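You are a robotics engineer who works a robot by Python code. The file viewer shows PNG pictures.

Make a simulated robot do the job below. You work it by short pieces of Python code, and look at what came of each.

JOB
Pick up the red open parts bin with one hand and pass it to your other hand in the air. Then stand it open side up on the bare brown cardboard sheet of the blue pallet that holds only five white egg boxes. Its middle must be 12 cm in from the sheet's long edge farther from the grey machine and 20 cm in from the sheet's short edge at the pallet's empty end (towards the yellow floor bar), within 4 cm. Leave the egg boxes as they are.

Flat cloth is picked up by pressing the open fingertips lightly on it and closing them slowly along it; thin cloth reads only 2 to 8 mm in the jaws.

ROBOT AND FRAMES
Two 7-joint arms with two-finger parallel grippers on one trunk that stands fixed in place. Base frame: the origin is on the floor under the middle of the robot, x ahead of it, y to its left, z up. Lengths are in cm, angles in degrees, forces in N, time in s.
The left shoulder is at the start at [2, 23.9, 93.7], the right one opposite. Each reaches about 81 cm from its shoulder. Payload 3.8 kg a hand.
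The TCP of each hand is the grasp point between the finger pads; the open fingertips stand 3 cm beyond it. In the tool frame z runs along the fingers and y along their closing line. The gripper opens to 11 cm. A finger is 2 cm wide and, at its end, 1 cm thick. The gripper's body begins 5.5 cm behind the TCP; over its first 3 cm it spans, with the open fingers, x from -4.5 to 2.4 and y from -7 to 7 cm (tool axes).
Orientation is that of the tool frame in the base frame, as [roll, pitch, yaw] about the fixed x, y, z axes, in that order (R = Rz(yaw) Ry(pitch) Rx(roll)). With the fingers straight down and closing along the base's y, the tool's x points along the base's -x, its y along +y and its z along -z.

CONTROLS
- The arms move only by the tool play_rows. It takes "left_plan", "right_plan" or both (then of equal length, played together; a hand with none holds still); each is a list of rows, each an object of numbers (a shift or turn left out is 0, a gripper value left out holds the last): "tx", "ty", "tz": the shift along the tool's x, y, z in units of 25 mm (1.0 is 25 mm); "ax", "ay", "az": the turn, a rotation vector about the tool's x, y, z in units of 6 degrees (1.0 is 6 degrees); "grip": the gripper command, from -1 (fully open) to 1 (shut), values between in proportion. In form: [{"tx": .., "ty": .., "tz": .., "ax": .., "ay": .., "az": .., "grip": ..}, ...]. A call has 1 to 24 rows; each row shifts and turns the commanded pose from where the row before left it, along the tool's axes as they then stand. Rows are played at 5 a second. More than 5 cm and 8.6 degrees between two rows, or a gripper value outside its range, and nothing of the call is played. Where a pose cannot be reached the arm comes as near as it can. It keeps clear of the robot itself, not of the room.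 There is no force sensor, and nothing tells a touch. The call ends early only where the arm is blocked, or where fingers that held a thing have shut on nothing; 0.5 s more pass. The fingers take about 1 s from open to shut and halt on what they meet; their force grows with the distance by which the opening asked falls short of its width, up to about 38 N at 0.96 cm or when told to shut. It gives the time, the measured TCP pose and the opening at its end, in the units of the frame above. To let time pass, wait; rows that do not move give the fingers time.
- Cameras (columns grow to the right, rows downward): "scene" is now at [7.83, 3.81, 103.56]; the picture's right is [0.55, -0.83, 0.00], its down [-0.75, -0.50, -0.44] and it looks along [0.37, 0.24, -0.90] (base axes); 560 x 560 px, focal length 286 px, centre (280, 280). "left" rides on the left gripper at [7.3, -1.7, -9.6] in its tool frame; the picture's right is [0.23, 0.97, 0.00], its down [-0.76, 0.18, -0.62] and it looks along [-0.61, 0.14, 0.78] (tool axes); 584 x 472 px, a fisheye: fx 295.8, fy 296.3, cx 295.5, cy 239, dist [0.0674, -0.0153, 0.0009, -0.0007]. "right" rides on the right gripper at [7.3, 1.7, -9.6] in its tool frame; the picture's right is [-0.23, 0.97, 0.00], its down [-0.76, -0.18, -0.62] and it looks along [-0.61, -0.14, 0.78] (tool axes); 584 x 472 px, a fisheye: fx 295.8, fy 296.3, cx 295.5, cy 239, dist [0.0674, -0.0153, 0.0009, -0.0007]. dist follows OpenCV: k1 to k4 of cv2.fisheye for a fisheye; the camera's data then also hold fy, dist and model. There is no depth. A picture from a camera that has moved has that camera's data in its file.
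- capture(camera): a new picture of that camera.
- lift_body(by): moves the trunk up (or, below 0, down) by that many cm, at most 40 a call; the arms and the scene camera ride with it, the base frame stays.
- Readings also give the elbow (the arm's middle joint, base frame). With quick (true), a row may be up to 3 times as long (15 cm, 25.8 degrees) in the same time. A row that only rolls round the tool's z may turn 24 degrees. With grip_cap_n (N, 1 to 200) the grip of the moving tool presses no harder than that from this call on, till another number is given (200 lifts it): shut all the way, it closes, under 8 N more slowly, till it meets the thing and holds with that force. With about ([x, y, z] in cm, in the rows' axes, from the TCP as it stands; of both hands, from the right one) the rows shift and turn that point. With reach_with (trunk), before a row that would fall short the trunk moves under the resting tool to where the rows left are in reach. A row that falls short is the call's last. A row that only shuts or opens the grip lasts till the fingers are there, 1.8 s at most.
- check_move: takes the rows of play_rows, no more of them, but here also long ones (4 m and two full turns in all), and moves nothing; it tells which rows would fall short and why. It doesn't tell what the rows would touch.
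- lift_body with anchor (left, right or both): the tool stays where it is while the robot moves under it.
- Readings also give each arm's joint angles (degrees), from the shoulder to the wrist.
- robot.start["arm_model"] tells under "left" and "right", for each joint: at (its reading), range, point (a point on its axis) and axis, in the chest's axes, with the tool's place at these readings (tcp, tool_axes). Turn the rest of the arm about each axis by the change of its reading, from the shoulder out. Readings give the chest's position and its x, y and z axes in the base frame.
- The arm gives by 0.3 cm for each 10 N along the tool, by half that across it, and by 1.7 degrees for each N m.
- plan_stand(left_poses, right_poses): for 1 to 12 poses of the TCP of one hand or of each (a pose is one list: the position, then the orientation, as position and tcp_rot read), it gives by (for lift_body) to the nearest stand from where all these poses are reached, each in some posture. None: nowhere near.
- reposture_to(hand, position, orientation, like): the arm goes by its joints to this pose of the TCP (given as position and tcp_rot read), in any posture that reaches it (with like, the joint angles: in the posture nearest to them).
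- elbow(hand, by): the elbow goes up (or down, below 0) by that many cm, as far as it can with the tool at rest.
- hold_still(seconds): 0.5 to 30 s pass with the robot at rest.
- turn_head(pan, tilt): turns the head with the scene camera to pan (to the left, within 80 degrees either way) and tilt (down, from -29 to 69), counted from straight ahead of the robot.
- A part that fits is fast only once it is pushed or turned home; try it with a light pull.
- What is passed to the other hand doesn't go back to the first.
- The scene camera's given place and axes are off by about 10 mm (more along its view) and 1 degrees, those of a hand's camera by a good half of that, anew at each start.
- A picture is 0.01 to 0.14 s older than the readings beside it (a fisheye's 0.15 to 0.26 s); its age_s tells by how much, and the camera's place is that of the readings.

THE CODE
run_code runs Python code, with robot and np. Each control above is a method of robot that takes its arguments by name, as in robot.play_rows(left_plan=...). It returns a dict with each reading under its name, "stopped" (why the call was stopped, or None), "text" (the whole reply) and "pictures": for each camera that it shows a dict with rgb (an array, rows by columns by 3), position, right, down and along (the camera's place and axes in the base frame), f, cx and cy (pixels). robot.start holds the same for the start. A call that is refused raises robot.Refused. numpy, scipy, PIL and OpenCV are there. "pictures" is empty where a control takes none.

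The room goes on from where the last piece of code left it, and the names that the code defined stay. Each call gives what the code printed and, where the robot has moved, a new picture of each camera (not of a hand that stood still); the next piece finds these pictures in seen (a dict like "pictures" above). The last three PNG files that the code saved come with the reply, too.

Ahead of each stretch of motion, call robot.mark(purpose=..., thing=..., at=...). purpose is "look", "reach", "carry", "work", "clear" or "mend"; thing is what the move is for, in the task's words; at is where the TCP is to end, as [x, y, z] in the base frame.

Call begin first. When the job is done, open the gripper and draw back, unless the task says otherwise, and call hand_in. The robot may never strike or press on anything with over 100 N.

Request:
begin()

```text
The code runs in /workdir/runs/start0.
time_s: 0.0
left_position: [30.75, 42.75, 60.12]
left_tcp_rot: [180.0, 0.0, 180.0]
left_gripper_width: 11.03
left_joint angles: [-9.4, 65.1, -1.5, 117.4, 62.9, -91.4, 25.3]
left_elbow: [2.68, 53.01, 80.04]
right_position: [46.73, 3.62, 68.14]
right_tcp_rot: [-180.0, 0.0, -180.0]
right_gripper_width: 10.99
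right_joint angles: [73.8, 3.6, -78.3, 74.7, -108.5, 95.6, -111.5]
right_elbow: [33.22, -23.15, 85.25]
trunk travel left (down, up): [-3.3, 53.7]
chest position: [0.11, -0.04, 93.61]
chest axes: [[1.0, 0.0, 0.0], [0.0, 1.0, 0.0], [0.0, 0.0, 1.0]]
head pan, tilt: [33.6, 63.8]
at 0 s; pictures: scene, right, left
```

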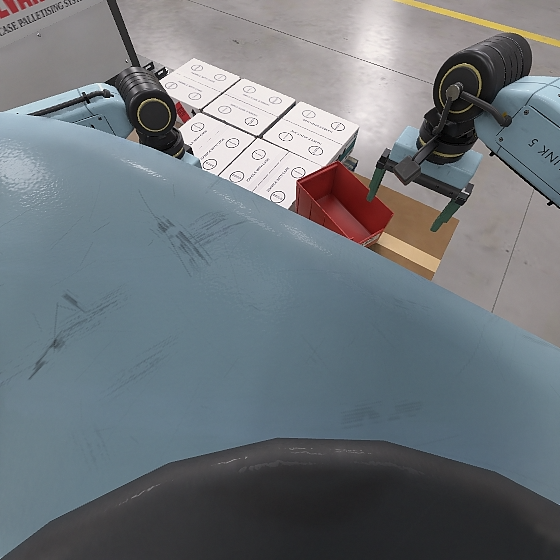

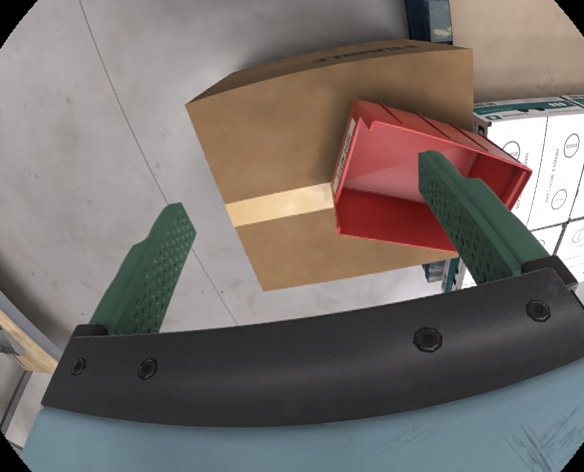

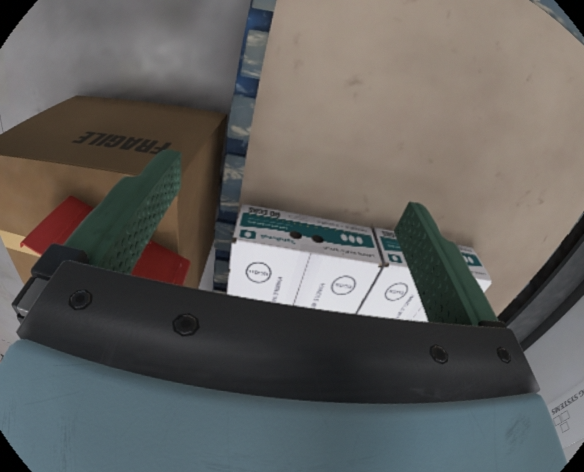

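```python
import json, os
s=robot.start
for k,v in s.items():
    if k not in ('pictures','text'):
        print(k, v)
for c,p in s['pictures'].items():
    print(c,{k:v for k,v in p.items() if k!='rgb'})
print(os.listdir('.'))
from PIL import Image
for c,p in s['pictures'].items():
    Image.fromarray(p['rgb']).resize((p['rgb'].shape[1]*2,p['rgb'].shape[0]*2),Image.LANCZOS).save(f's_{c}.png')
```

```text
stopped None
time_s 0.0
left_position [30.75, 42.75, 60.12]
left_tcp_rot [180.0, 0.0, 180.0]
left_gripper_width 11.03
left_joint angles [-9.4, 65.1, -1.5, 117.4, 62.9, -91.4, 25.3]
left_elbow [2.68, 53.01, 80.04]
right_position [46.73, 3.62, 68.14]
right_tcp_rot [-180.0, 0.0, -180.0]
right_gripper_width 10.99
right_joint angles [73.8, 3.6, -78.3, 74.7, -108.5, 95.6, -111.5]
right_elbow [33.22, -23.15, 85.25]
trunk travel left (down, up) [-3.3, 53.7]
chest position [0.11, -0.04, 93.61]
chest axes [[1.0, 0.0, 0.0], [0.0, 1.0, 0.0], [0.0, 0.0, 1.0]]
head pan, tilt [33.6, 63.8]
arm_model {'left': {'at': [-9.44, 65.06, -1.52, 117.41, 62.87, -91.43, 25.32], 'range': [[-66.0, 170.0], [-23.0, 147.0], [-147.0, 147.0], [2.0, 144.0], [-164.0, 164.0], [-115.0, 115.0], [-172.0, 172.0]], 'point': [[2.0, 16.98, 0.0], [2.0, 23.88, 0.0], [1.33, 32.65, -4.02], [2.68, 53.08, -13.97], [12.44, 51.38, -15.08], [30.73, 42.73, -14.57], [30.73, 42.73, -20.07]], 'axis': [[0.0, -1.0, 0.0], [0.9865, 0.0, -0.1639], [0.0691, -0.9067, 0.416], [-0.1748, -0.4216, -0.8898], [-0.9037, 0.4274, -0.0249], [-0.4275, -0.904, -0.0001], [0.0, -0.0001, 1.0]], 'slides': [False, False, False, False, False, False, False], 'tcp': [30.73, 42.73, -33.57], 'tool_axes': [[-1.0, -0.0002, 0.0], [-0.0002, 1.0, 0.0001], [0.0, 0.0001, -1.0]]}, 'right': {'at': [73.76, 3.65, -78.26, 74.74, -108.52, 95.65, -111.48], 'range': [[-66.0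, 170.0], [-23.0, 147.0], [-147.0, 147.0], [2.0, 144.0], [-164.0, 164.0], [-115.0, 115.0], [-172.0, 172.0]], 'point': [[2.0, -16.98, 0.0], [2.0, -23.88, 0.0], [11.27, -24.5, -2.7], [33.24, -23.04, -8.47], [39.35, -15.17, -8.47], [46.73, 3.57, -6.48], [46.73, 3.57, -11.98]], 'axis': [[0.0, -1.0, 0.0], [-0.2796, 0.0, -0.9601], [0.9582, -0.0636, -0.2791], [0.2614, -0.2031, 0.9436], [0.3648, 0.9259, 0.0983], [-0.9304, 0.3665, 0.0], [0.0, -0.0002, -1.0]], 'slides': [False, False, False, False, False, False, False], 'tcp': [46.73, 3.57, -25.48], 'tool_axes': [[-1.0, 0.0003, 0.0], [0.0003, 1.0, -0.0002], [0.0, -0.0002, -1.0]]}}
scene {'position': array([  7.83,   3.81, 103.56]), 'right': array([ 0.5534, -0.8329,  0.    ]), 'down': array([-0.7476, -0.4967, -0.4408]), 'along': array([ 0.3672,  0.2439, -0.8976]), 'f': 285.8, 'cx': 280.0, 'cy': 280.0, 'age_s': 0.028}
right {'position': array([39.43,  5.29, 77.77]), 'right': array([2.279e-01, 9.737e-01, 8.000e-04]), 'down': array([ 0.7608, -0.1785,  0.6239]), 'along': array([ 0.6076, -0.1416, -0.7814]), 'f': 295.8, 'cx': 295.5, 'cy': 239.0, 'fy': 296.3, 'dist': array([ 0.0674, -0.0153,  0.0009, -0.0007]), 'model': 'fisheye', 'age_s': 0.225}
left {'position': array([23.39, 40.91, 69.49]), 'right': array([-2.269e-01,  9.739e-01,  2.000e-04]), 'down': array([0.762 , 0.1774, 0.6228]), 'along': array([ 0.6065,  0.1414, -0.7824]), 'f': 295.8, 'cx': 295.5, 'cy': 239.0, 'fy': 296.3, 'dist': array([ 0.0674, -0.0153,  0.0009, -0.0007]), 'model': 'fisheye', 'age_s': 0.182}
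['now.json', '.link', '.new', '.mark', '.shown', 'printed.txt', 'pics']
at 0 s; pictures: s_scene.png, s_right.png, s_left.png
```

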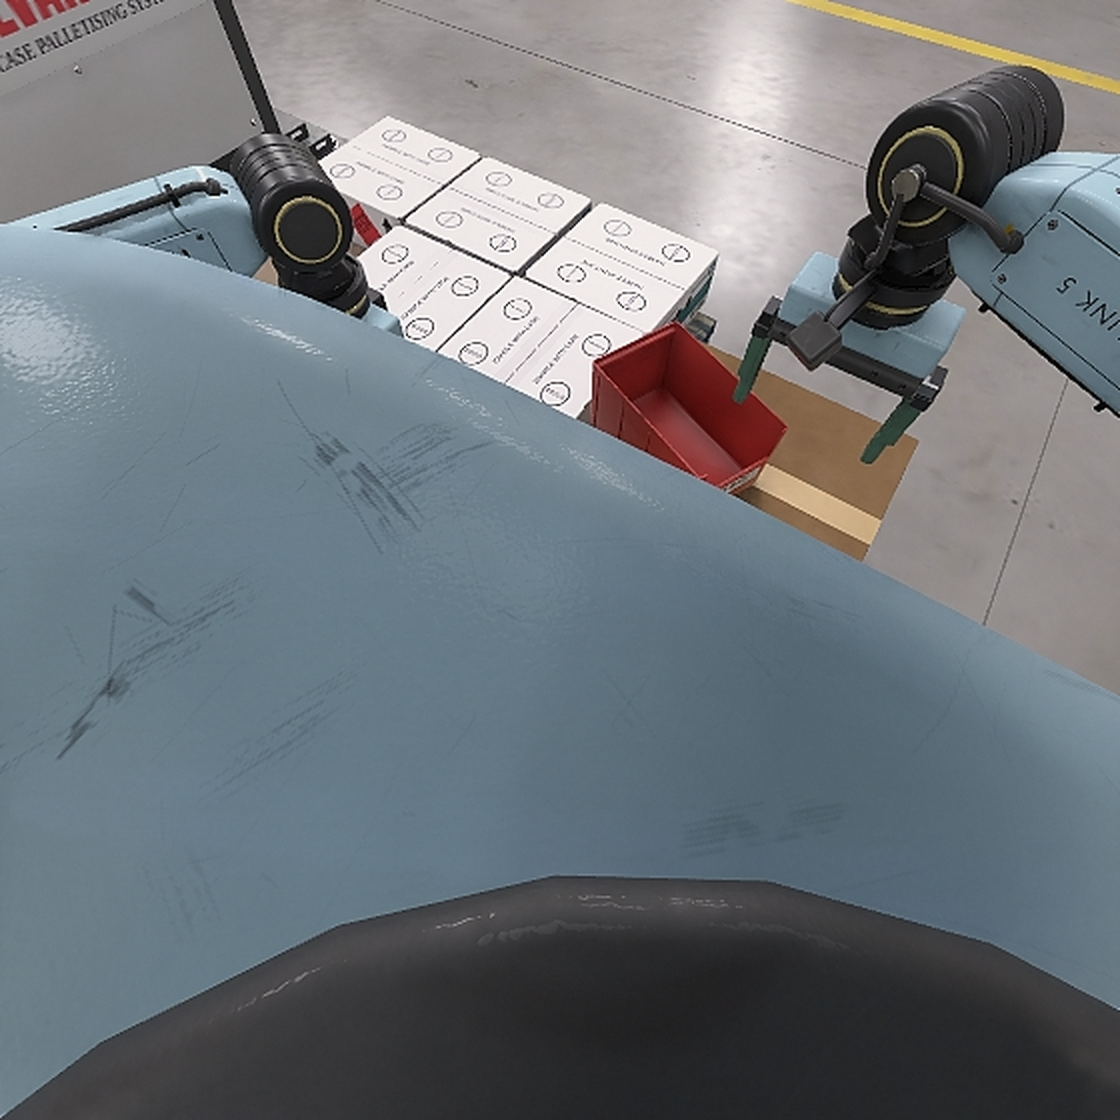

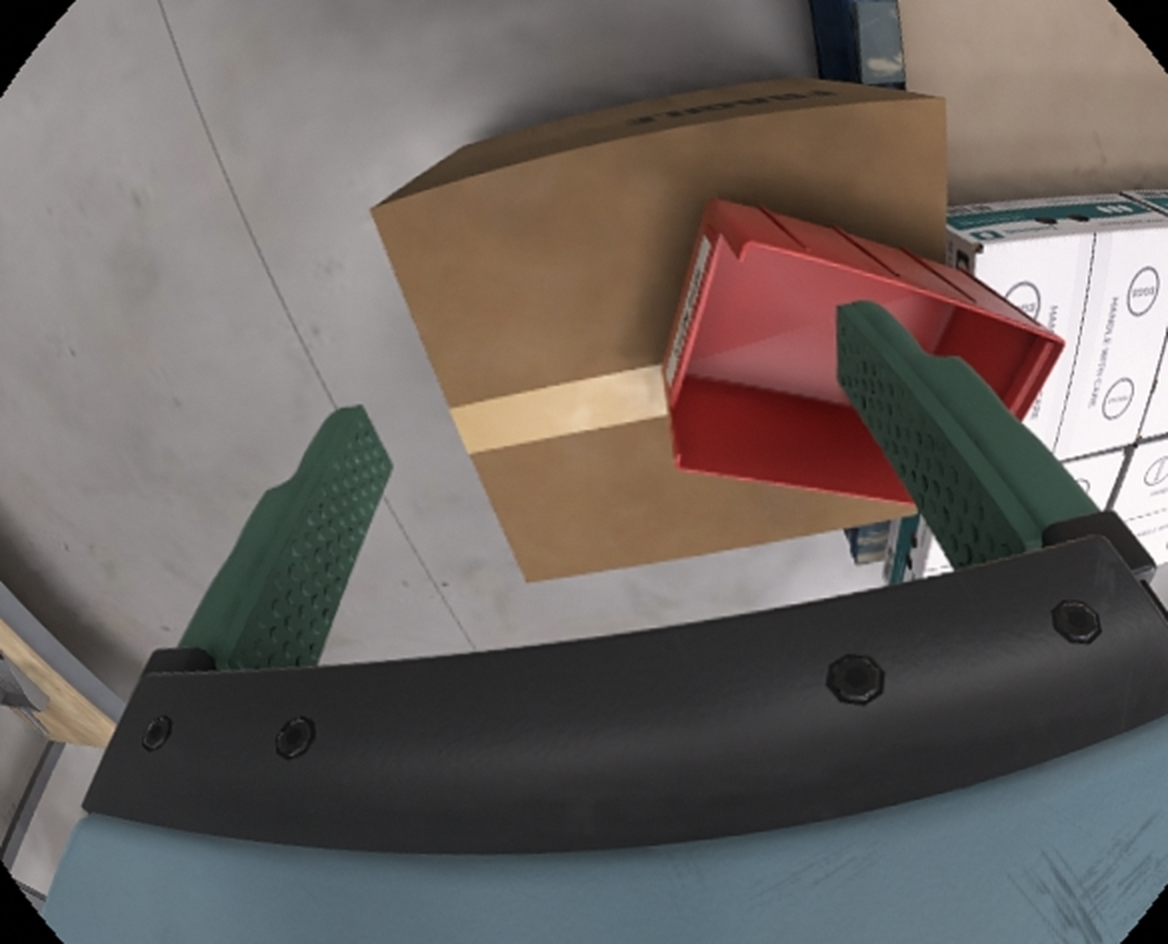

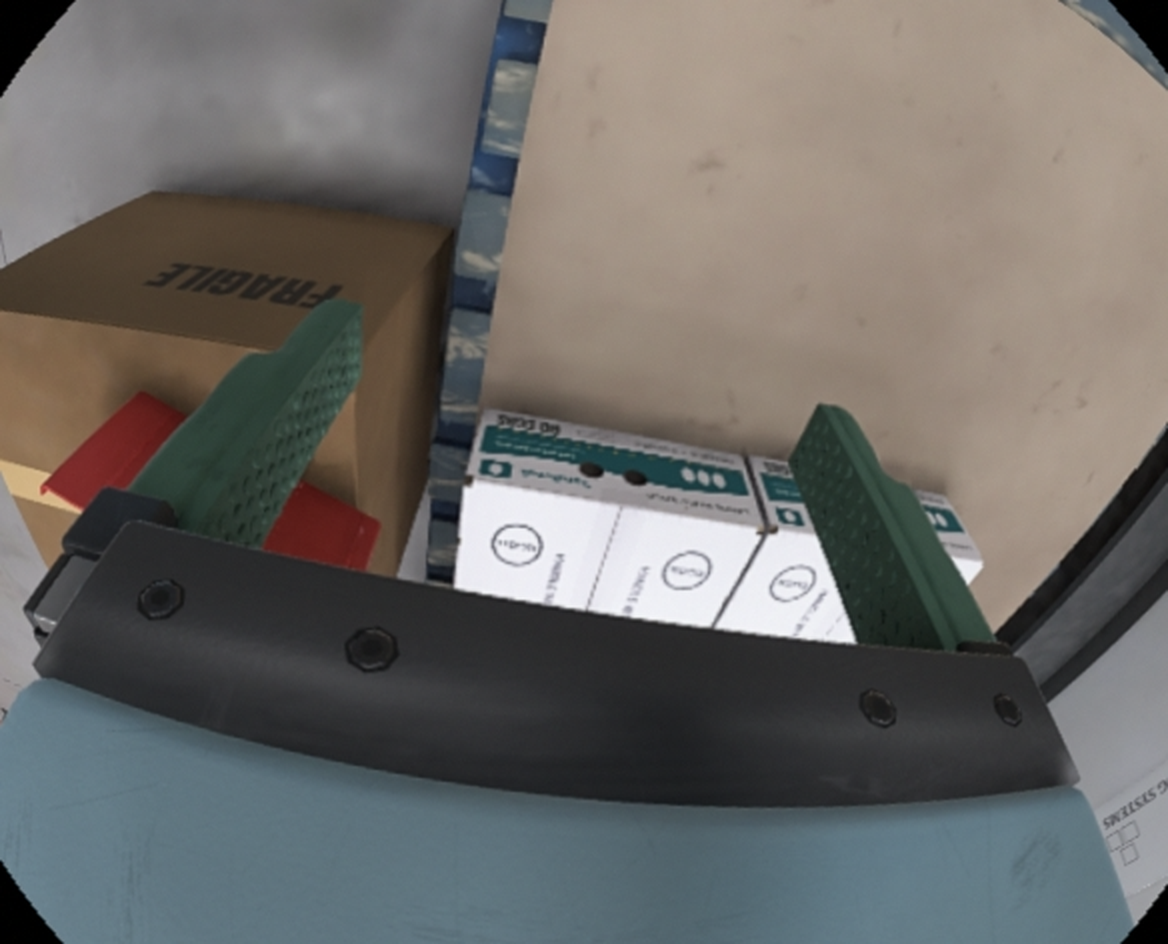

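```python
import cv2
from scipy.spatial.transform import Rotation as Rot
from PIL import Image, ImageDraw
np.set_printoptions(precision=2,suppress=True)
def ray(p,u,v):
    if p.get('model')=='fisheye':
        x=(u-p['cx'])/p['f']; y=(v-p['cy'])/p['fy']
        td=np.hypot(x,y); k=p['dist']; t=td
        for _ in range(30):
            f=t*(1+k[0]*t**2+k[1]*t**4+k[2]*t**6+k[3]*t**8)-td
            df=1+3*k[0]*t**2+5*k[1]*t**4+7*k[2]*t**6+9*k[3]*t**8
            t-=f/df
        d=np.array([np.sin(t)*x/max(td,1e-9),np.sin(t)*y/max(td,1e-9),np.cos(t)])
    else:
        d=np.array([(u-p['cx'])/p['f'],(v-p['cy'])/p['f'],1.]); d/=np.linalg.norm(d)
    M=np.array([p['right'],p['down'],p['along']]).T
    return np.array(p['position'],float),M@d
def proj(p,X):
    M=np.array([p['right'],p['down'],p['along']])
    d=M@(np.array(X,float)-np.array(p['position']))
    if p.get('model')=='fisheye':
        r=np.hypot(d[0],d[1]); t=np.arctan2(r,d[2]); k=p['dist']
        td=t*(1+k[0]*t**2+k[1]*t**4+k[2]*t**6+k[3]*t**8)
        return np.array([p['cx']+p['f']*td*d[0]/max(r,1e-9),p['cy']+p['fy']*td*d[1]/max(r,1e-9)])
    return np.array([p['cx']+p['f']*d[0]/d[2],p['cy']+p['f']*d[1]/d[2]])
def onz(p,u,v,z):
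    o,d=ray(p,u,v); return o+d*(z-o[2])/d[2]
def tri(obs):
    A=np.zeros((3,3)); b=np.zeros(3); rs=[]
    for p,u,v in obs:
        o,d=ray(p,u,v); P=np.eye(3)-np.outer(d,d); A+=P; b+=P@o; rs.append((o,P))
    X=np.linalg.solve(A,b)
    return X,[round(float(np.linalg.norm(P@(X-o))),2) for o,P in rs]
S0,R0,L0=[s['pictures'][c] for c in ('scene','right','left')]
def crop(p,box,sc,name,grid=None):
    im=Image.fromarray(p['rgb']).crop(box); im=im.resize((im.width*sc,im.height*sc),Image.BICUBIC)
    if grid:
        d=ImageDraw.Draw(im)
        for u in range((box[0]//grid+1)*grid,box[2],grid):
            x=(u-box[0]+.5)*sc; d.line([x,0,x,8],fill='yellow'); d.text((x+2,8),str(u),fill='yellow')
        for v in range((box[1]//grid+1)*grid,box[3],grid):
            y=(v-box[1]+.5)*sc; d.line([0,y,8,y],fill='yellow'); d.text((10,y-5),str(v),fill='yellow')
    im.save(name); return im
crop(S0,(280,140,470,290),6,'a.png',10)
crop(R0,(320,80,550,280),5,'b.png',10)
crop(L0,(0,170,220,310),5,'c.png',10)
print('carton far right top',tri([(S0,459.5,220),(R0,263.5,291)]))
print('egg near-right top',tri([(R0,491,122),(L0,233,238.5)]))
for z in (13,15):
  for uv in [(276,0),(260,80),(241,200),(530,0),(583,45),(500,320),(583,213)]:
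    print(z,uv,onz(L0,*uv,z))
```

```text
carton far right top (array([ 78.64, -10.27,  39.64]), [1.09, 1.09])
egg near-right top (array([58.48, 37.61, 28.35]), [0.64, 0.64])
13 (276, 0) [18.19 36.35 13.  ]
13 (260, 80) [32.77 36.49 13.  ]
13 (241, 200) [59.1  36.72 13.  ]
13 (530, 0) [-0.59 81.93 13.  ]
13 (583, 45) [ -0.25 100.4   13.  ]
13 (500, 320) [ 88.28 137.65  13.  ]
13 (583, 213) [ 37.23 134.83  13.  ]
15 (276, 0) [18.37 36.52 15.  ]
15 (260, 80) [32.44 36.64 15.  ]
15 (241, 200) [57.84 36.87 15.  ]
15 (530, 0) [ 0.26 80.48 15.  ]
15 (583, 45) [ 0.59 98.3  15.  ]
15 (500, 320) [ 85.98 134.22  15.  ]
15 (583, 213) [ 36.74 131.51  15.  ]
at 0 s; pictures: a.png, b.png, c.png
```

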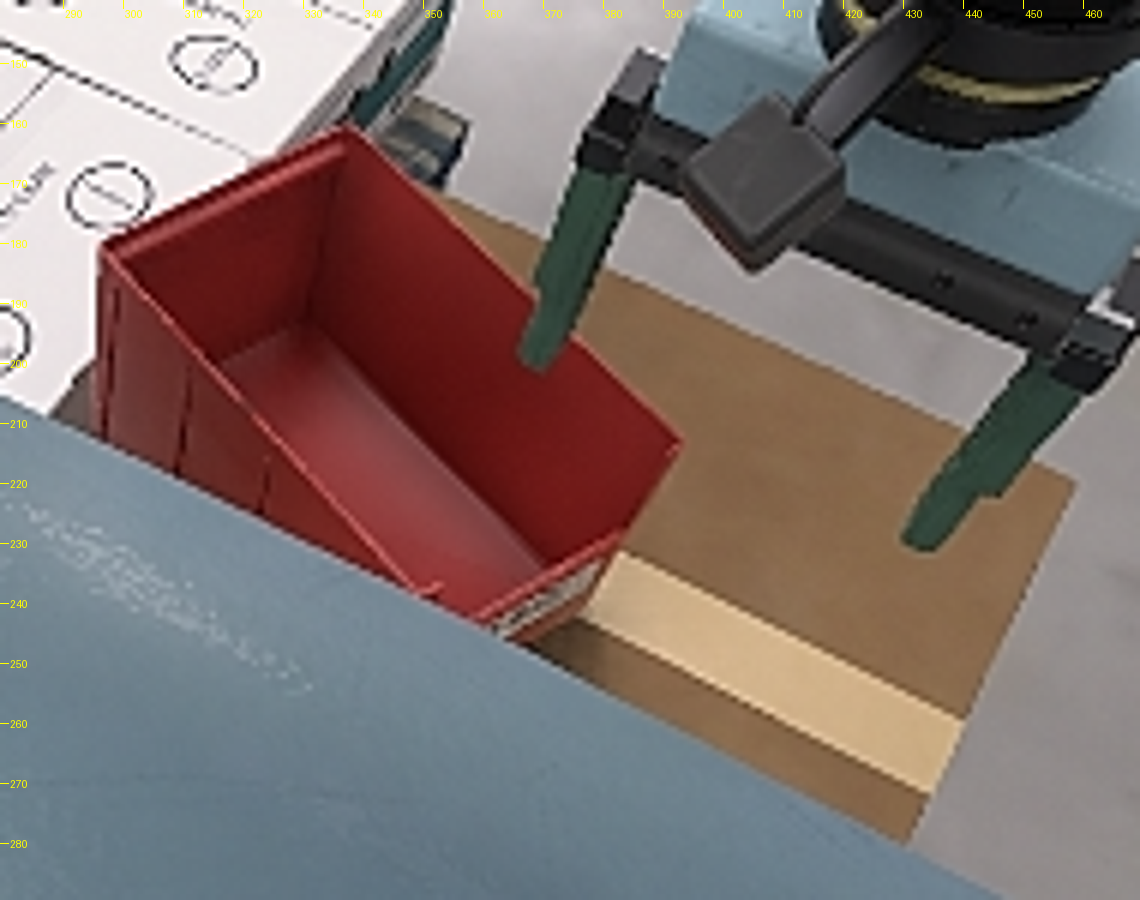

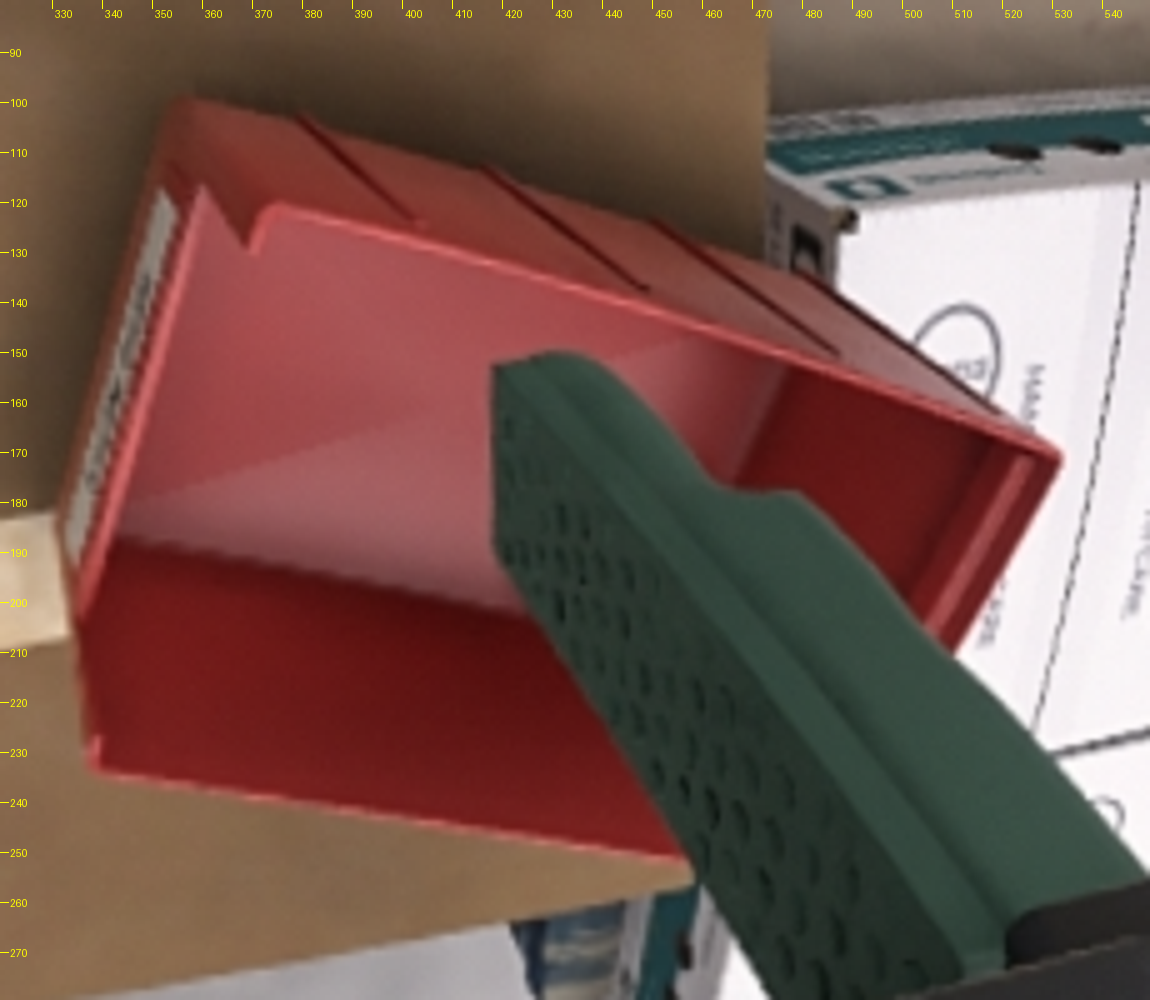

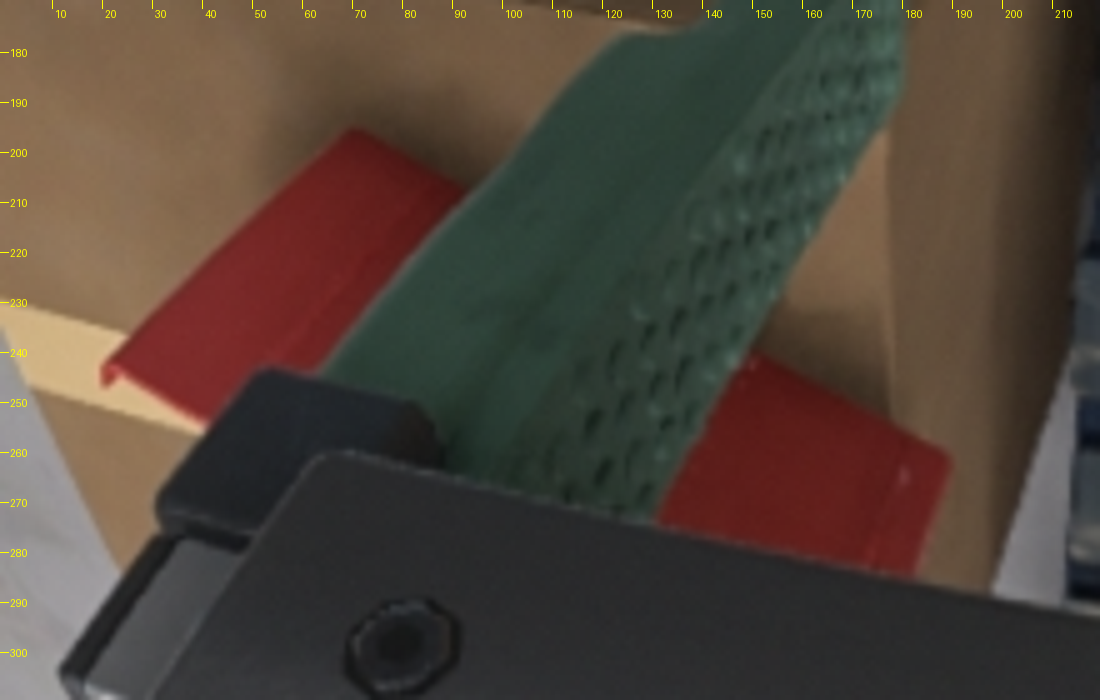

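```python
print('near front top',tri([(R0,373.5,120.5),(L0,20,243)]),tri([(R0,373.5,120.5),(L0,20,243),(S0,350,239)]))
print('near front bot',tri([(R0,356,99),(L0,70,195)]))
print('near back top',tri([(R0,531.5,171),(S0,296.5,180.5)]))
print('near back bot',tri([(R0,484,135),(L0,190,261)]))
print('far front top',tri([(R0,337.5,233.5),(S0,392.5,212.5)]))
print('far lip',tri([(R0,335.5,202),(S0,383.5,228)]))
print('carton near left top',tri([(R0,472.5,49),(L0,176.5,185)]))
print('carton near right bot',tri([(R0,232,73),(L0,77,96)]))
for z in (50,51,52,53):
    print(z,[onz(R0,*uv,z) for uv in [(373.5,120.5),(531.5,171),(337.5,233.5)]],[onz(S0,*uv,z) for uv in [(350,239),(296.5,180.5),(392.5,212.5),(337.5,160)]])
```

```text
near front top (array([49.05, 11.08, 47.86]), [0.31, 0.31]) (array([48.93, 11.17, 47.79]), [0.42, 0.23, 0.28])
near front bot (array([49.41, 11.38, 35.75]), [0.38, 0.38])
near back top (array([57.87, 31.78, 48.01]), [0.65, 0.65])
near back bot (array([57.87, 31.62, 36.02]), [0.27, 0.27])
far front top (array([68.13,  5.88, 41.06]), [0.6, 0.6])
far lip (array([64.75,  6.19, 37.54]), [0.27, 0.27])
carton near left top (array([44.37, 29.53, 35.8 ]), [0.2, 0.2])
carton near right bot (array([ 44.54, -12.35,  -0.37]), [0.28, 0.28])
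50 [array([48.64, 10.81, 50.  ]), array([57.3 , 30.61, 50.  ]), array([61.35,  5.32, 50.  ])] [array([46.99, 10.95, 50.  ]), array([55.29, 30.35, 50.  ]), array([59.24,  6.06, 50.  ]), array([67.4 , 25.22, 50.  ])]
51 [array([48.31, 10.62, 51.  ]), array([56.65, 29.7 , 51.  ]), array([60.56,  5.32, 51.  ])] [array([46.26, 10.81, 51.  ]), array([54.41, 29.85, 51.  ]), array([58.28,  6.02, 51.  ]), array([66.29, 24.82, 51.  ])]
52 [array([47.97, 10.42, 52.  ]), array([56.01, 28.79, 52.  ]), array([59.77,  5.31, 52.  ])] [array([45.52, 10.68, 52.  ]), array([53.52, 29.36, 52.  ]), array([57.32,  5.98, 52.  ]), array([65.17, 24.42, 52.  ])]
53 [array([47.64, 10.22, 53.  ]), array([55.37, 27.87, 53.  ]), array([58.98,  5.31, 53.  ])] [array([44.79, 10.55, 53.  ]), array([52.63, 28.86, 53.  ]), array([56.36,  5.94, 53.  ]), array([64.06, 24.02, 53.  ])]
at 0 s; pictures: none, as the robot has not moved
```

```python
robot.mark(purpose="look",thing="blue pallet with five white egg boxes",at=[30.75,42.75,60.12])
r=robot.turn_head(pan=72,tilt=38)
print(r['text'])
S1=r['pictures'].get('scene') or robot.capture(camera='scene')['pictures']['scene']
crop(S1,(0,0,560,560),2,'a.png',50)
```

```text
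time_s: 1.4
left_position: [30.75, 42.75, 60.12]
left_tcp_rot: [180.0, 0.0, 180.0]
left_gripper_width: 11.03
left_joint angles: [-9.4, 65.1, -1.5, 117.4, 62.9, -91.4, 25.3]
left_elbow: [2.68, 53.01, 80.04]
right_position: [46.73, 3.62, 68.14]
right_tcp_rot: [-180.0, 0.0, -180.0]
right_gripper_width: 10.99
right_joint angles: [73.8, 3.6, -78.3, 74.7, -108.5, 95.6, -111.5]
right_elbow: [33.22, -23.15, 85.25]
trunk travel left (down, up): [-3.3, 53.7]
chest position: [0.11, -0.04, 93.61]
chest axes: [[1.0, 0.0, 0.0], [0.0, 1.0, 0.0], [0.0, 0.0, 1.0]]
head pan, tilt: [72.0, 38.0]
at 1 s; pictures: scene, a.png
```

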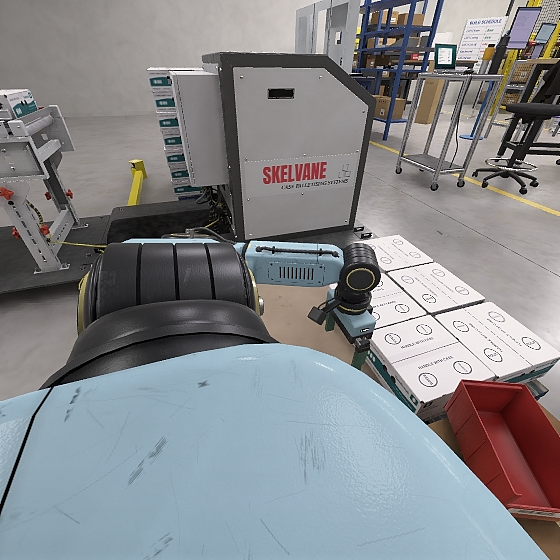

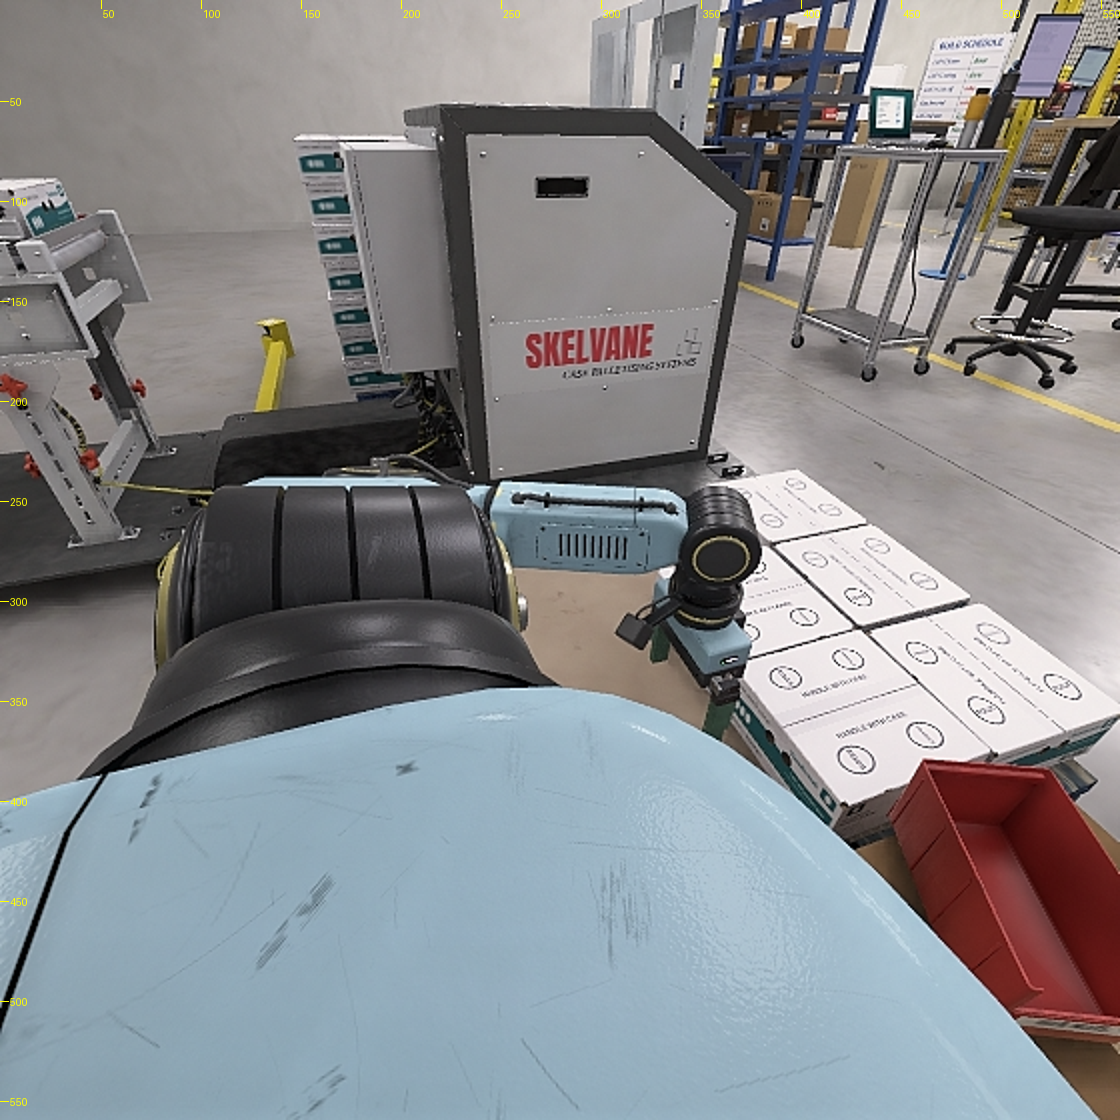

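```python
crop(S1,(430,365,560,535),6,'a.png',10)
crop(L0,(200,0,584,260),3,'b.png',20)
crop(R0,(390,0,584,140),6,'c.png',10)
P0=np.array([49.15,11.2,47.85]); a=np.array([8.65,20.45,0]); a/=np.linalg.norm(a); n=np.array([a[1],-a[0],0]); Z=np.array([0,0,1.])
def onplane(p,u,v,P,N):
    o,d=ray(p,u,v); return o+d*((P-o)@N)/(d@N)
def bc(X): return np.array([(X-P0)@a,(X-P0)@n,X[2]-P0[2]])
for uv in [(373.5,120.5),(356,99),(379,102.5),(403,123.5),(416,112.5),(449,137.5),(450,123.5),(487,150),(479,134),(519,162),(531.5,171)]:
    print(uv,bc(onplane(R0,*uv,P0,n)))
for uv in [(369.5,130),(360,116.5),(335.5,202),(337.5,233.5),(339,227)]:
    print(uv,bc(onz(R0,*uv,47.85)),bc(onplane(R0,*uv,P0,a)))
print(np.degrees(np.arctan2(a[1],a[0])))
```

```text
(373.5, 120.5) [-0.11  0.    0.73]
(356, 99) [-0.02  0.   -9.54]
(379, 102.5) [  3.62   0.   -11.1 ]
(403, 123.5) [ 3.88  0.   -1.29]
(416, 112.5) [  9.32  -0.   -10.97]
(449, 137.5) [ 9.66 -0.   -0.76]
(450, 123.5) [ 14.84  -0.   -10.36]
(487, 150) [15.34  0.   -0.63]
(479, 134) [19.95  0.   -9.73]
(519, 162) [20.86  0.   -0.36]
(531.5, 171) [21.32 -0.    1.9 ]
(369.5, 130) [-0.01  1.26  0.  ] [ 0.    1.27 -0.03]
(360, 116.5) [-1.38  0.07  0.  ] [ 0.    1.26 -5.28]
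(335.5, 202) [-1.43 10.56  0.  ] [-0.   13.72 -5.49]
(337.5, 233.5) [-0.   15.09  0.  ] [ 0.   15.1  -0.01]
(339, 227) [-0.08 14.06 -0.  ] [ 0.   14.23 -0.26]
67.07246969716267
at 1 s; pictures: a.png, b.png, c.png
```

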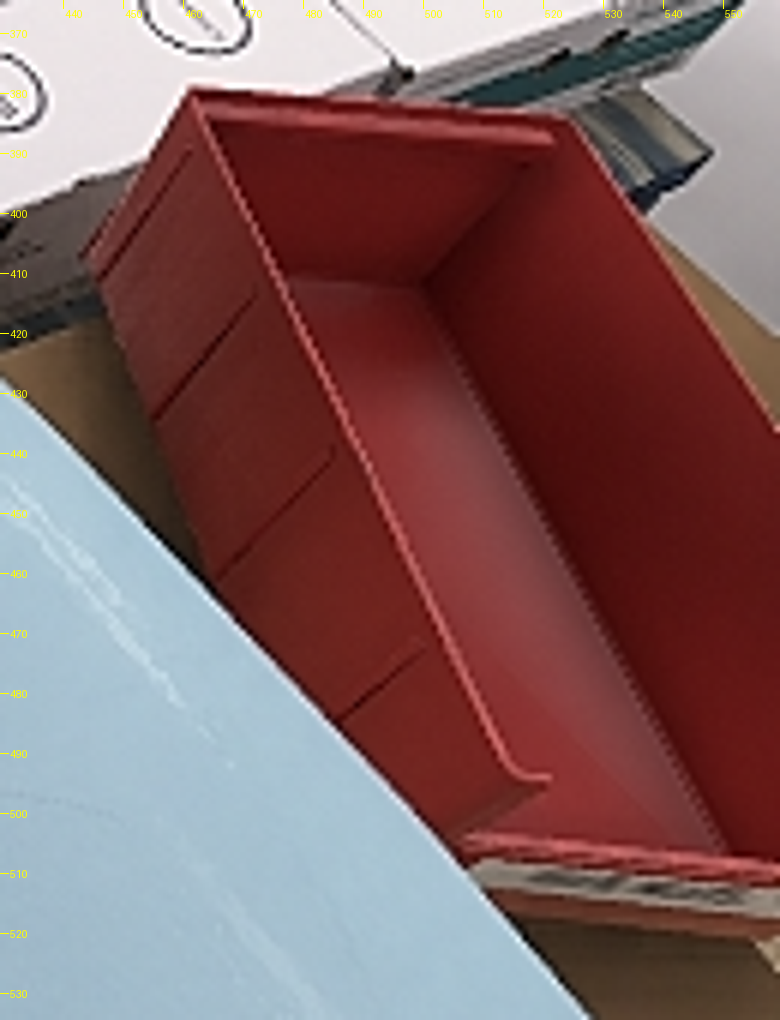

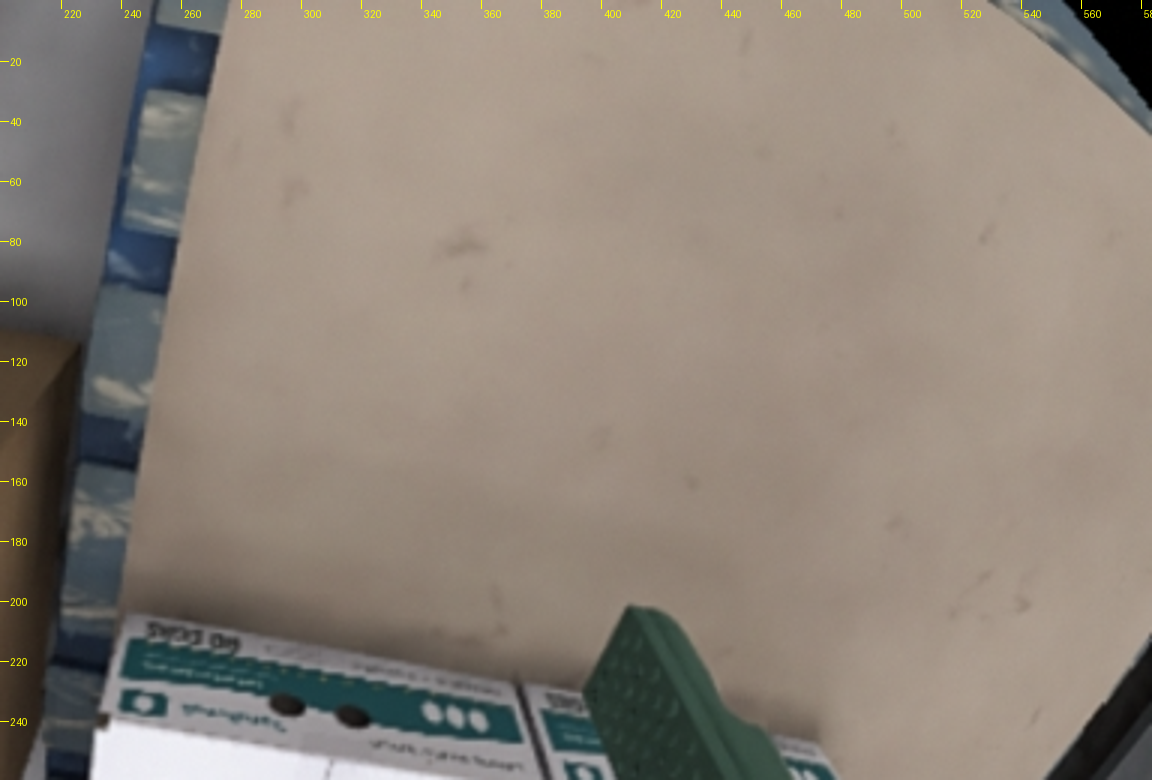

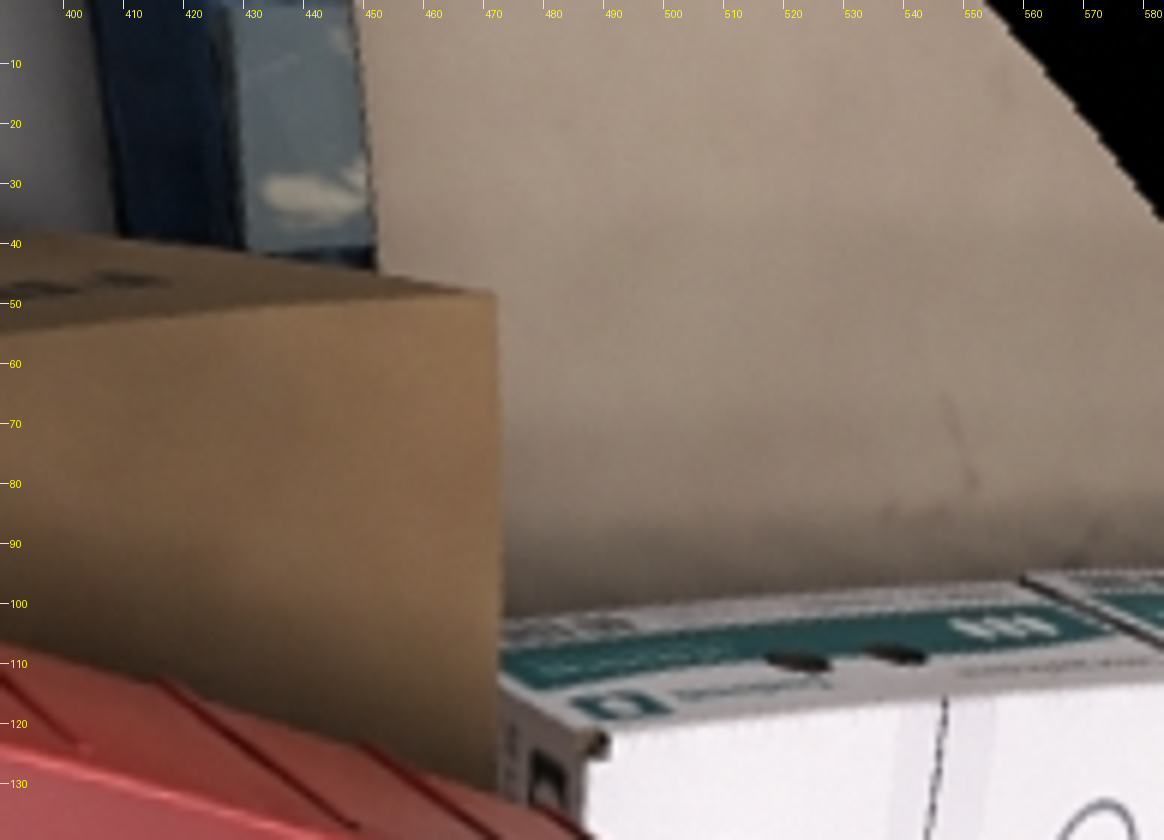

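```python
from scipy.optimize import least_squares
def RT(rot): return Rot.from_euler('xyz',rot,degrees=True).as_matrix()
def pose(r,h): return np.array(r[h+'_position'],float),RT(r[h+'_tcp_rot'])
pR,RR=pose(s,'right'); pL,RL=pose(s,'left')
for y in (-5.5,5.5):
    for x in (1,-1):
        t=np.array([x,y,3.]); print(t,proj(R0,pR+RR@t),proj(L0,pL+RL@t),proj(S0,pR+RR@t),proj(S1,pL+RL@t))
def corr(p,e):
    M=np.array([p['right'],p['down'],p['along']]).T
    q=dict(p); M2=M@Rot.from_rotvec(np.radians(e[3:6])).as_matrix()
    q['position']=np.array(p['position'])+M@e[:3]; q['right'],q['down'],q['along']=M2.T
    return q
im=Image.new('RGB',(1200,1200))
for i,(p,b) in enumerate([(R0,(150,185,210,245)),(R0,(400,140,460,200)),(L0,(140,140,200,200)),(L0,(380,185,440,245))]):
    im.paste(crop(p,b,10,'t.png',10),((i%2)*600,(i//2)*600))
os.remove('t.png'); im.save('a.png')
print(tri([(R0,559.5,95.5),(L0,372,227)]), tri([(R0,522.5,109.5),(L0,295.5,234.5)]), tri([(R0,538.5,108.5),(L0,317,238.5)]))
```

```text
[ 1.  -5.5  3. ] [188.18 204.04] [187.75 163.45] [436.31 227.89] [353.14 371.61]
[-1.  -5.5  3. ] [203.26 233.83] [186.63 199.42] [440.53 219.74] [361.85 368.98]
[1.  5.5 3. ] [404.83 158.9 ] [406.53 208.66] [375.18 199.28] [329.35 332.31]
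[-1.   5.5  3. ] [405.95 194.65] [391.1  238.42] [380.07 191.98] [337.16 330.3 ]
(array([57.91, 66.99, 16.18]), [0.47, 0.47]) (array([58.56, 49.2 , 23.3 ]), [0.41, 0.41]) (array([58.48, 53.6 , 23.46]), [0.44, 0.44])
at 1 s; pictures: a.png
```

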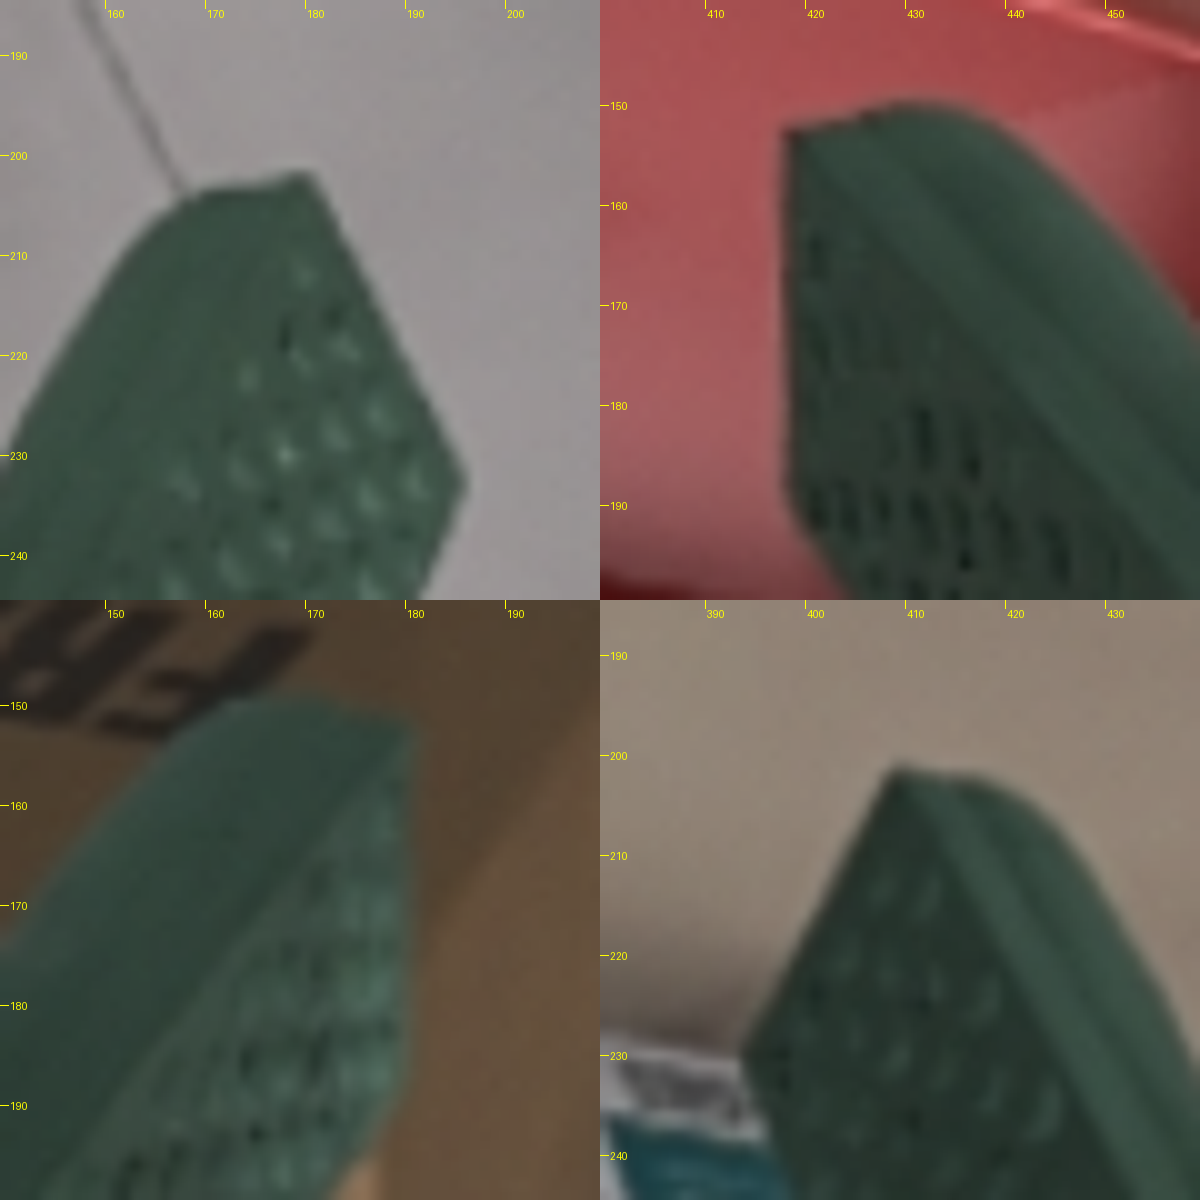

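```python
PICS={'S0':('scene',S0),'S1':('scene',S1),'R0':('right',R0),'L0':('left',L0)}
# tool-fixed observations: (pic, (pos,R), (x,y), uv)
TOOLOBS=[('R0',(pR,RR),(1,-5.5),(180,201.5)),('R0',(pR,RR),(-1,-5.5),(196,233)),('R0',(pR,RR),(1,5.5),(417.5,152.5)),('R0',(pR,RR),(-1,5.5),(417.7,189)),
 ('L0',(pL,RL),(1,-5.5),(181,151.5)),('L0',(pL,RL),(-1,-5.5),(180,188.5)),('L0',(pL,RL),(1,5.5),(409,201)),('L0',(pL,RL),(-1,5.5),(393.5,230)),
 ('S0',(pR,RR),(1,-5.5),(429.5,229)),('S0',(pR,RR),(1,5.5),(370.5,201))]
# bin obs: (pic,(s frac,n frac,z frac),uv)
BINOBS=[('R0',(0,0,1),(372,119.5)),('L0',(0,0,1),(19.5,243)),('S0',(0,0,1),(349.5,239.5)),('S1',(0,0,1),(515,494)),
 ('R0',(0,0,0),(355,98)),('L0',(0,0,0),(70,194.5)),
 ('R0',(1,0,1),(532,171)),('S0',(1,0,1),(296,180.3)),('S1',(1,0,1),(461,379.3)),
 ('L0',(1,0,0),(190,261)),('S1',(1,0,0),(443,407)),
 ('R0',(0,1,1),(337,234)),('S0',(0,1,1),(393.3,212.5)),
 ('S0',(1,1,1),(337.5,159.7)),('S1',(1,1,1),(524.3,383.7))]
FREE={'c_fr':[('S0',(458.7,220)),('R0',(263.5,291))],
 'c_nl':[('R0',(472.3,48.7)),('L0',(176.5,185))],
 'c_nrb':[('R0',(232,73)),('L0',(77,96))],
 'h1':[('R0',(522.5,109.5)),('L0',(295.5,234.5))],'h2':[('R0',(538.5,108.5)),('L0',(317,238.5))],
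 'eb':[('R0',(559.5,95.5)),('L0',(372,226.5))],
 'et':[('R0',(488.5,123)),('L0',(233.5,239.5)),('S1',(420,402.5))],
 'o1':[('L0',(258.3,272)),('S1',(428,379.5))],
 'o2':[('R0',(558.5,199)),('S1',(462.3,367.3)),('S0',(277.3,196.5))],
 'pc':[('S1',(548.5,390)),('S0',(357.5,160))],
 'efl':[('S1',(398.5,235)),('S0',(193.7,57.7))]}
del FREE['c_nl']
names=list(FREE)
def unpack(x):
    E={'scene':x[0:6],'right':x[6:12],'left':x[12:18]}
    return E,x[18:25],x[25],x[26:].reshape(-1,3)
def binpt(b,f):
    aa=np.array([np.cos(np.radians(b[3])),np.sin(np.radians(b[3])),0]); nn=np.array([aa[1],-aa[0],0])
    return np.array(b[:3])+aa*b[4]*f[0]+nn*b[5]*f[1]+Z*b[6]*f[2]
def res(x):
    E,b,tip,F=unpack(x); C={k:corr(p,E[c]) for k,(c,p) in PICS.items()}
    r=[E['scene']/np.array([.7,.7,1.3,.7,.7,.7]),E['right']/np.array([.4,.4,.8,.4,.4,.4]),E['left']/np.array([.4,.4,.8,.4,.4,.4]),[(tip-3)/.2]]
    for k,(p,R),xy,uv in TOOLOBS: r.append((proj(C[k],p+R@np.array([*xy,tip]))-uv)/1.0)
    for k,f,uv in BINOBS: r.append((proj(C[k],binpt(b,f))-uv)/1.0)
    for nm,X in zip(names,F):
        for k,uv in FREE[nm]: r.append((proj(C[k],X)-uv)/1.0)
    r.append([F[names.index('c_nrb')][2]/.3])
    return np.concatenate(r)
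x0=np.concatenate([np.zeros(18),[49.1,11.2,35.8,67,22.5,15,12],[3],np.concatenate([tri([(PICS[k][1],*uv) for k,uv in FREE[nm]])[0] for nm in names])])
sol=least_squares(res,x0); E,b,tip,F=unpack(sol.x)
sd=np.sqrt(np.diag(np.linalg.inv(sol.jac.T@sol.jac)))
print(E,b,tip,sd[18:26]); print(dict(zip(names,F))); print(sol.fun)
Lc=corr(L0,E['left'])
for z in (15,16):
  for uv in [(276,0),(258.5,80),(240,200),(529,0),(583,44)]:
    print(z,uv,onz(Lc,*uv,z))
```

```text
{'scene': array([-0.96,  0.05, -1.75,  0.73,  1.24,  1.  ]), 'right': array([ 0.14,  0.19,  1.4 ,  0.88, -0.63, -1.  ]), 'left': array([ 0.24,  0.66,  0.67,  1.06, -0.43, -0.29])} [49.54 10.64 34.95 66.78 22.71 14.82 12.39] 2.9815045166725835 [0.14 0.1  0.3  0.27 0.14 0.15 0.19 0.17]
{'c_fr': array([ 88.6 , -14.24,  30.86]), 'c_nrb': array([ 44.21, -13.18,  -0.14]), 'h1': array([58.79, 48.88, 21.36]), 'h2': array([58.71, 53.36, 21.45]), 'eb': array([57.95, 66.89, 13.74]), 'et': array([59.28, 37.32, 26.16]), 'o1': array([66.78, 43.11, 26.2 ]), 'o2': array([61.06, 35.19, 47.63]), 'pc': array([118.75,  31.35,  11.54]), 'efl': array([132.73, 138.57,  19.88])}
[ -1.37   0.07  -1.35   1.05   1.77   1.43   0.35   0.47   1.74   2.19
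  -1.58  -2.5    0.6    1.65   0.84   2.66  -1.08  -0.72  -0.09  -0.6
  -2.12  -0.21  -0.51   0.15   0.16   0.29   3.77   0.3   -0.49   0.16
   0.75   0.03  -1.11  -0.39   1.87  -2.27   2.12  -1.7    3.54   1.82
   1.11   0.01  -0.48  -1.08   2.53   2.64  -1.18  -0.53  -0.83  -0.67
  -0.9    1.94   1.86  -2.14   4.48   0.54   0.99   0.71   0.73   0.75
   0.26  -0.08   1.96  -1.21   2.66  -1.78   3.69   1.22   0.08  -0.94
   1.31  -0.11   1.28   0.2   -0.8   -0.61   0.8    0.75   0.97  -0.3
  -1.14   0.74   0.93  -0.29  -1.09   0.58   0.71  -0.22  -0.83   1.29
   0.28   0.51  -0.38   1.04   1.83   0.2    0.97  -0.77   1.37  -6.44
 -10.92  -4.3   -2.84   9.99 -23.54   1.4   -1.35  -1.26   2.     1.5
  -1.44  -0.91   1.44  -0.47]
15 (276, 0) [18.35 36.26 15.  ]
15 (258.5, 80) [32.44 36.13 15.  ]
15 (240, 200) [57.49 36.42 15.  ]
15 (529, 0) [ 0.51 79.83 15.  ]
15 (583, 44) [ 0.62 97.45 15.  ]
16 (276, 0) [18.46 36.35 16.  ]
16 (258.5, 80) [32.29 36.23 16.  ]
16 (240, 200) [56.88 36.51 16.  ]
16 (529, 0) [ 0.95 79.13 16.  ]
16 (583, 44) [ 1.05 96.41 16.  ]
at 1 s; pictures: none, as the robot has not moved
```

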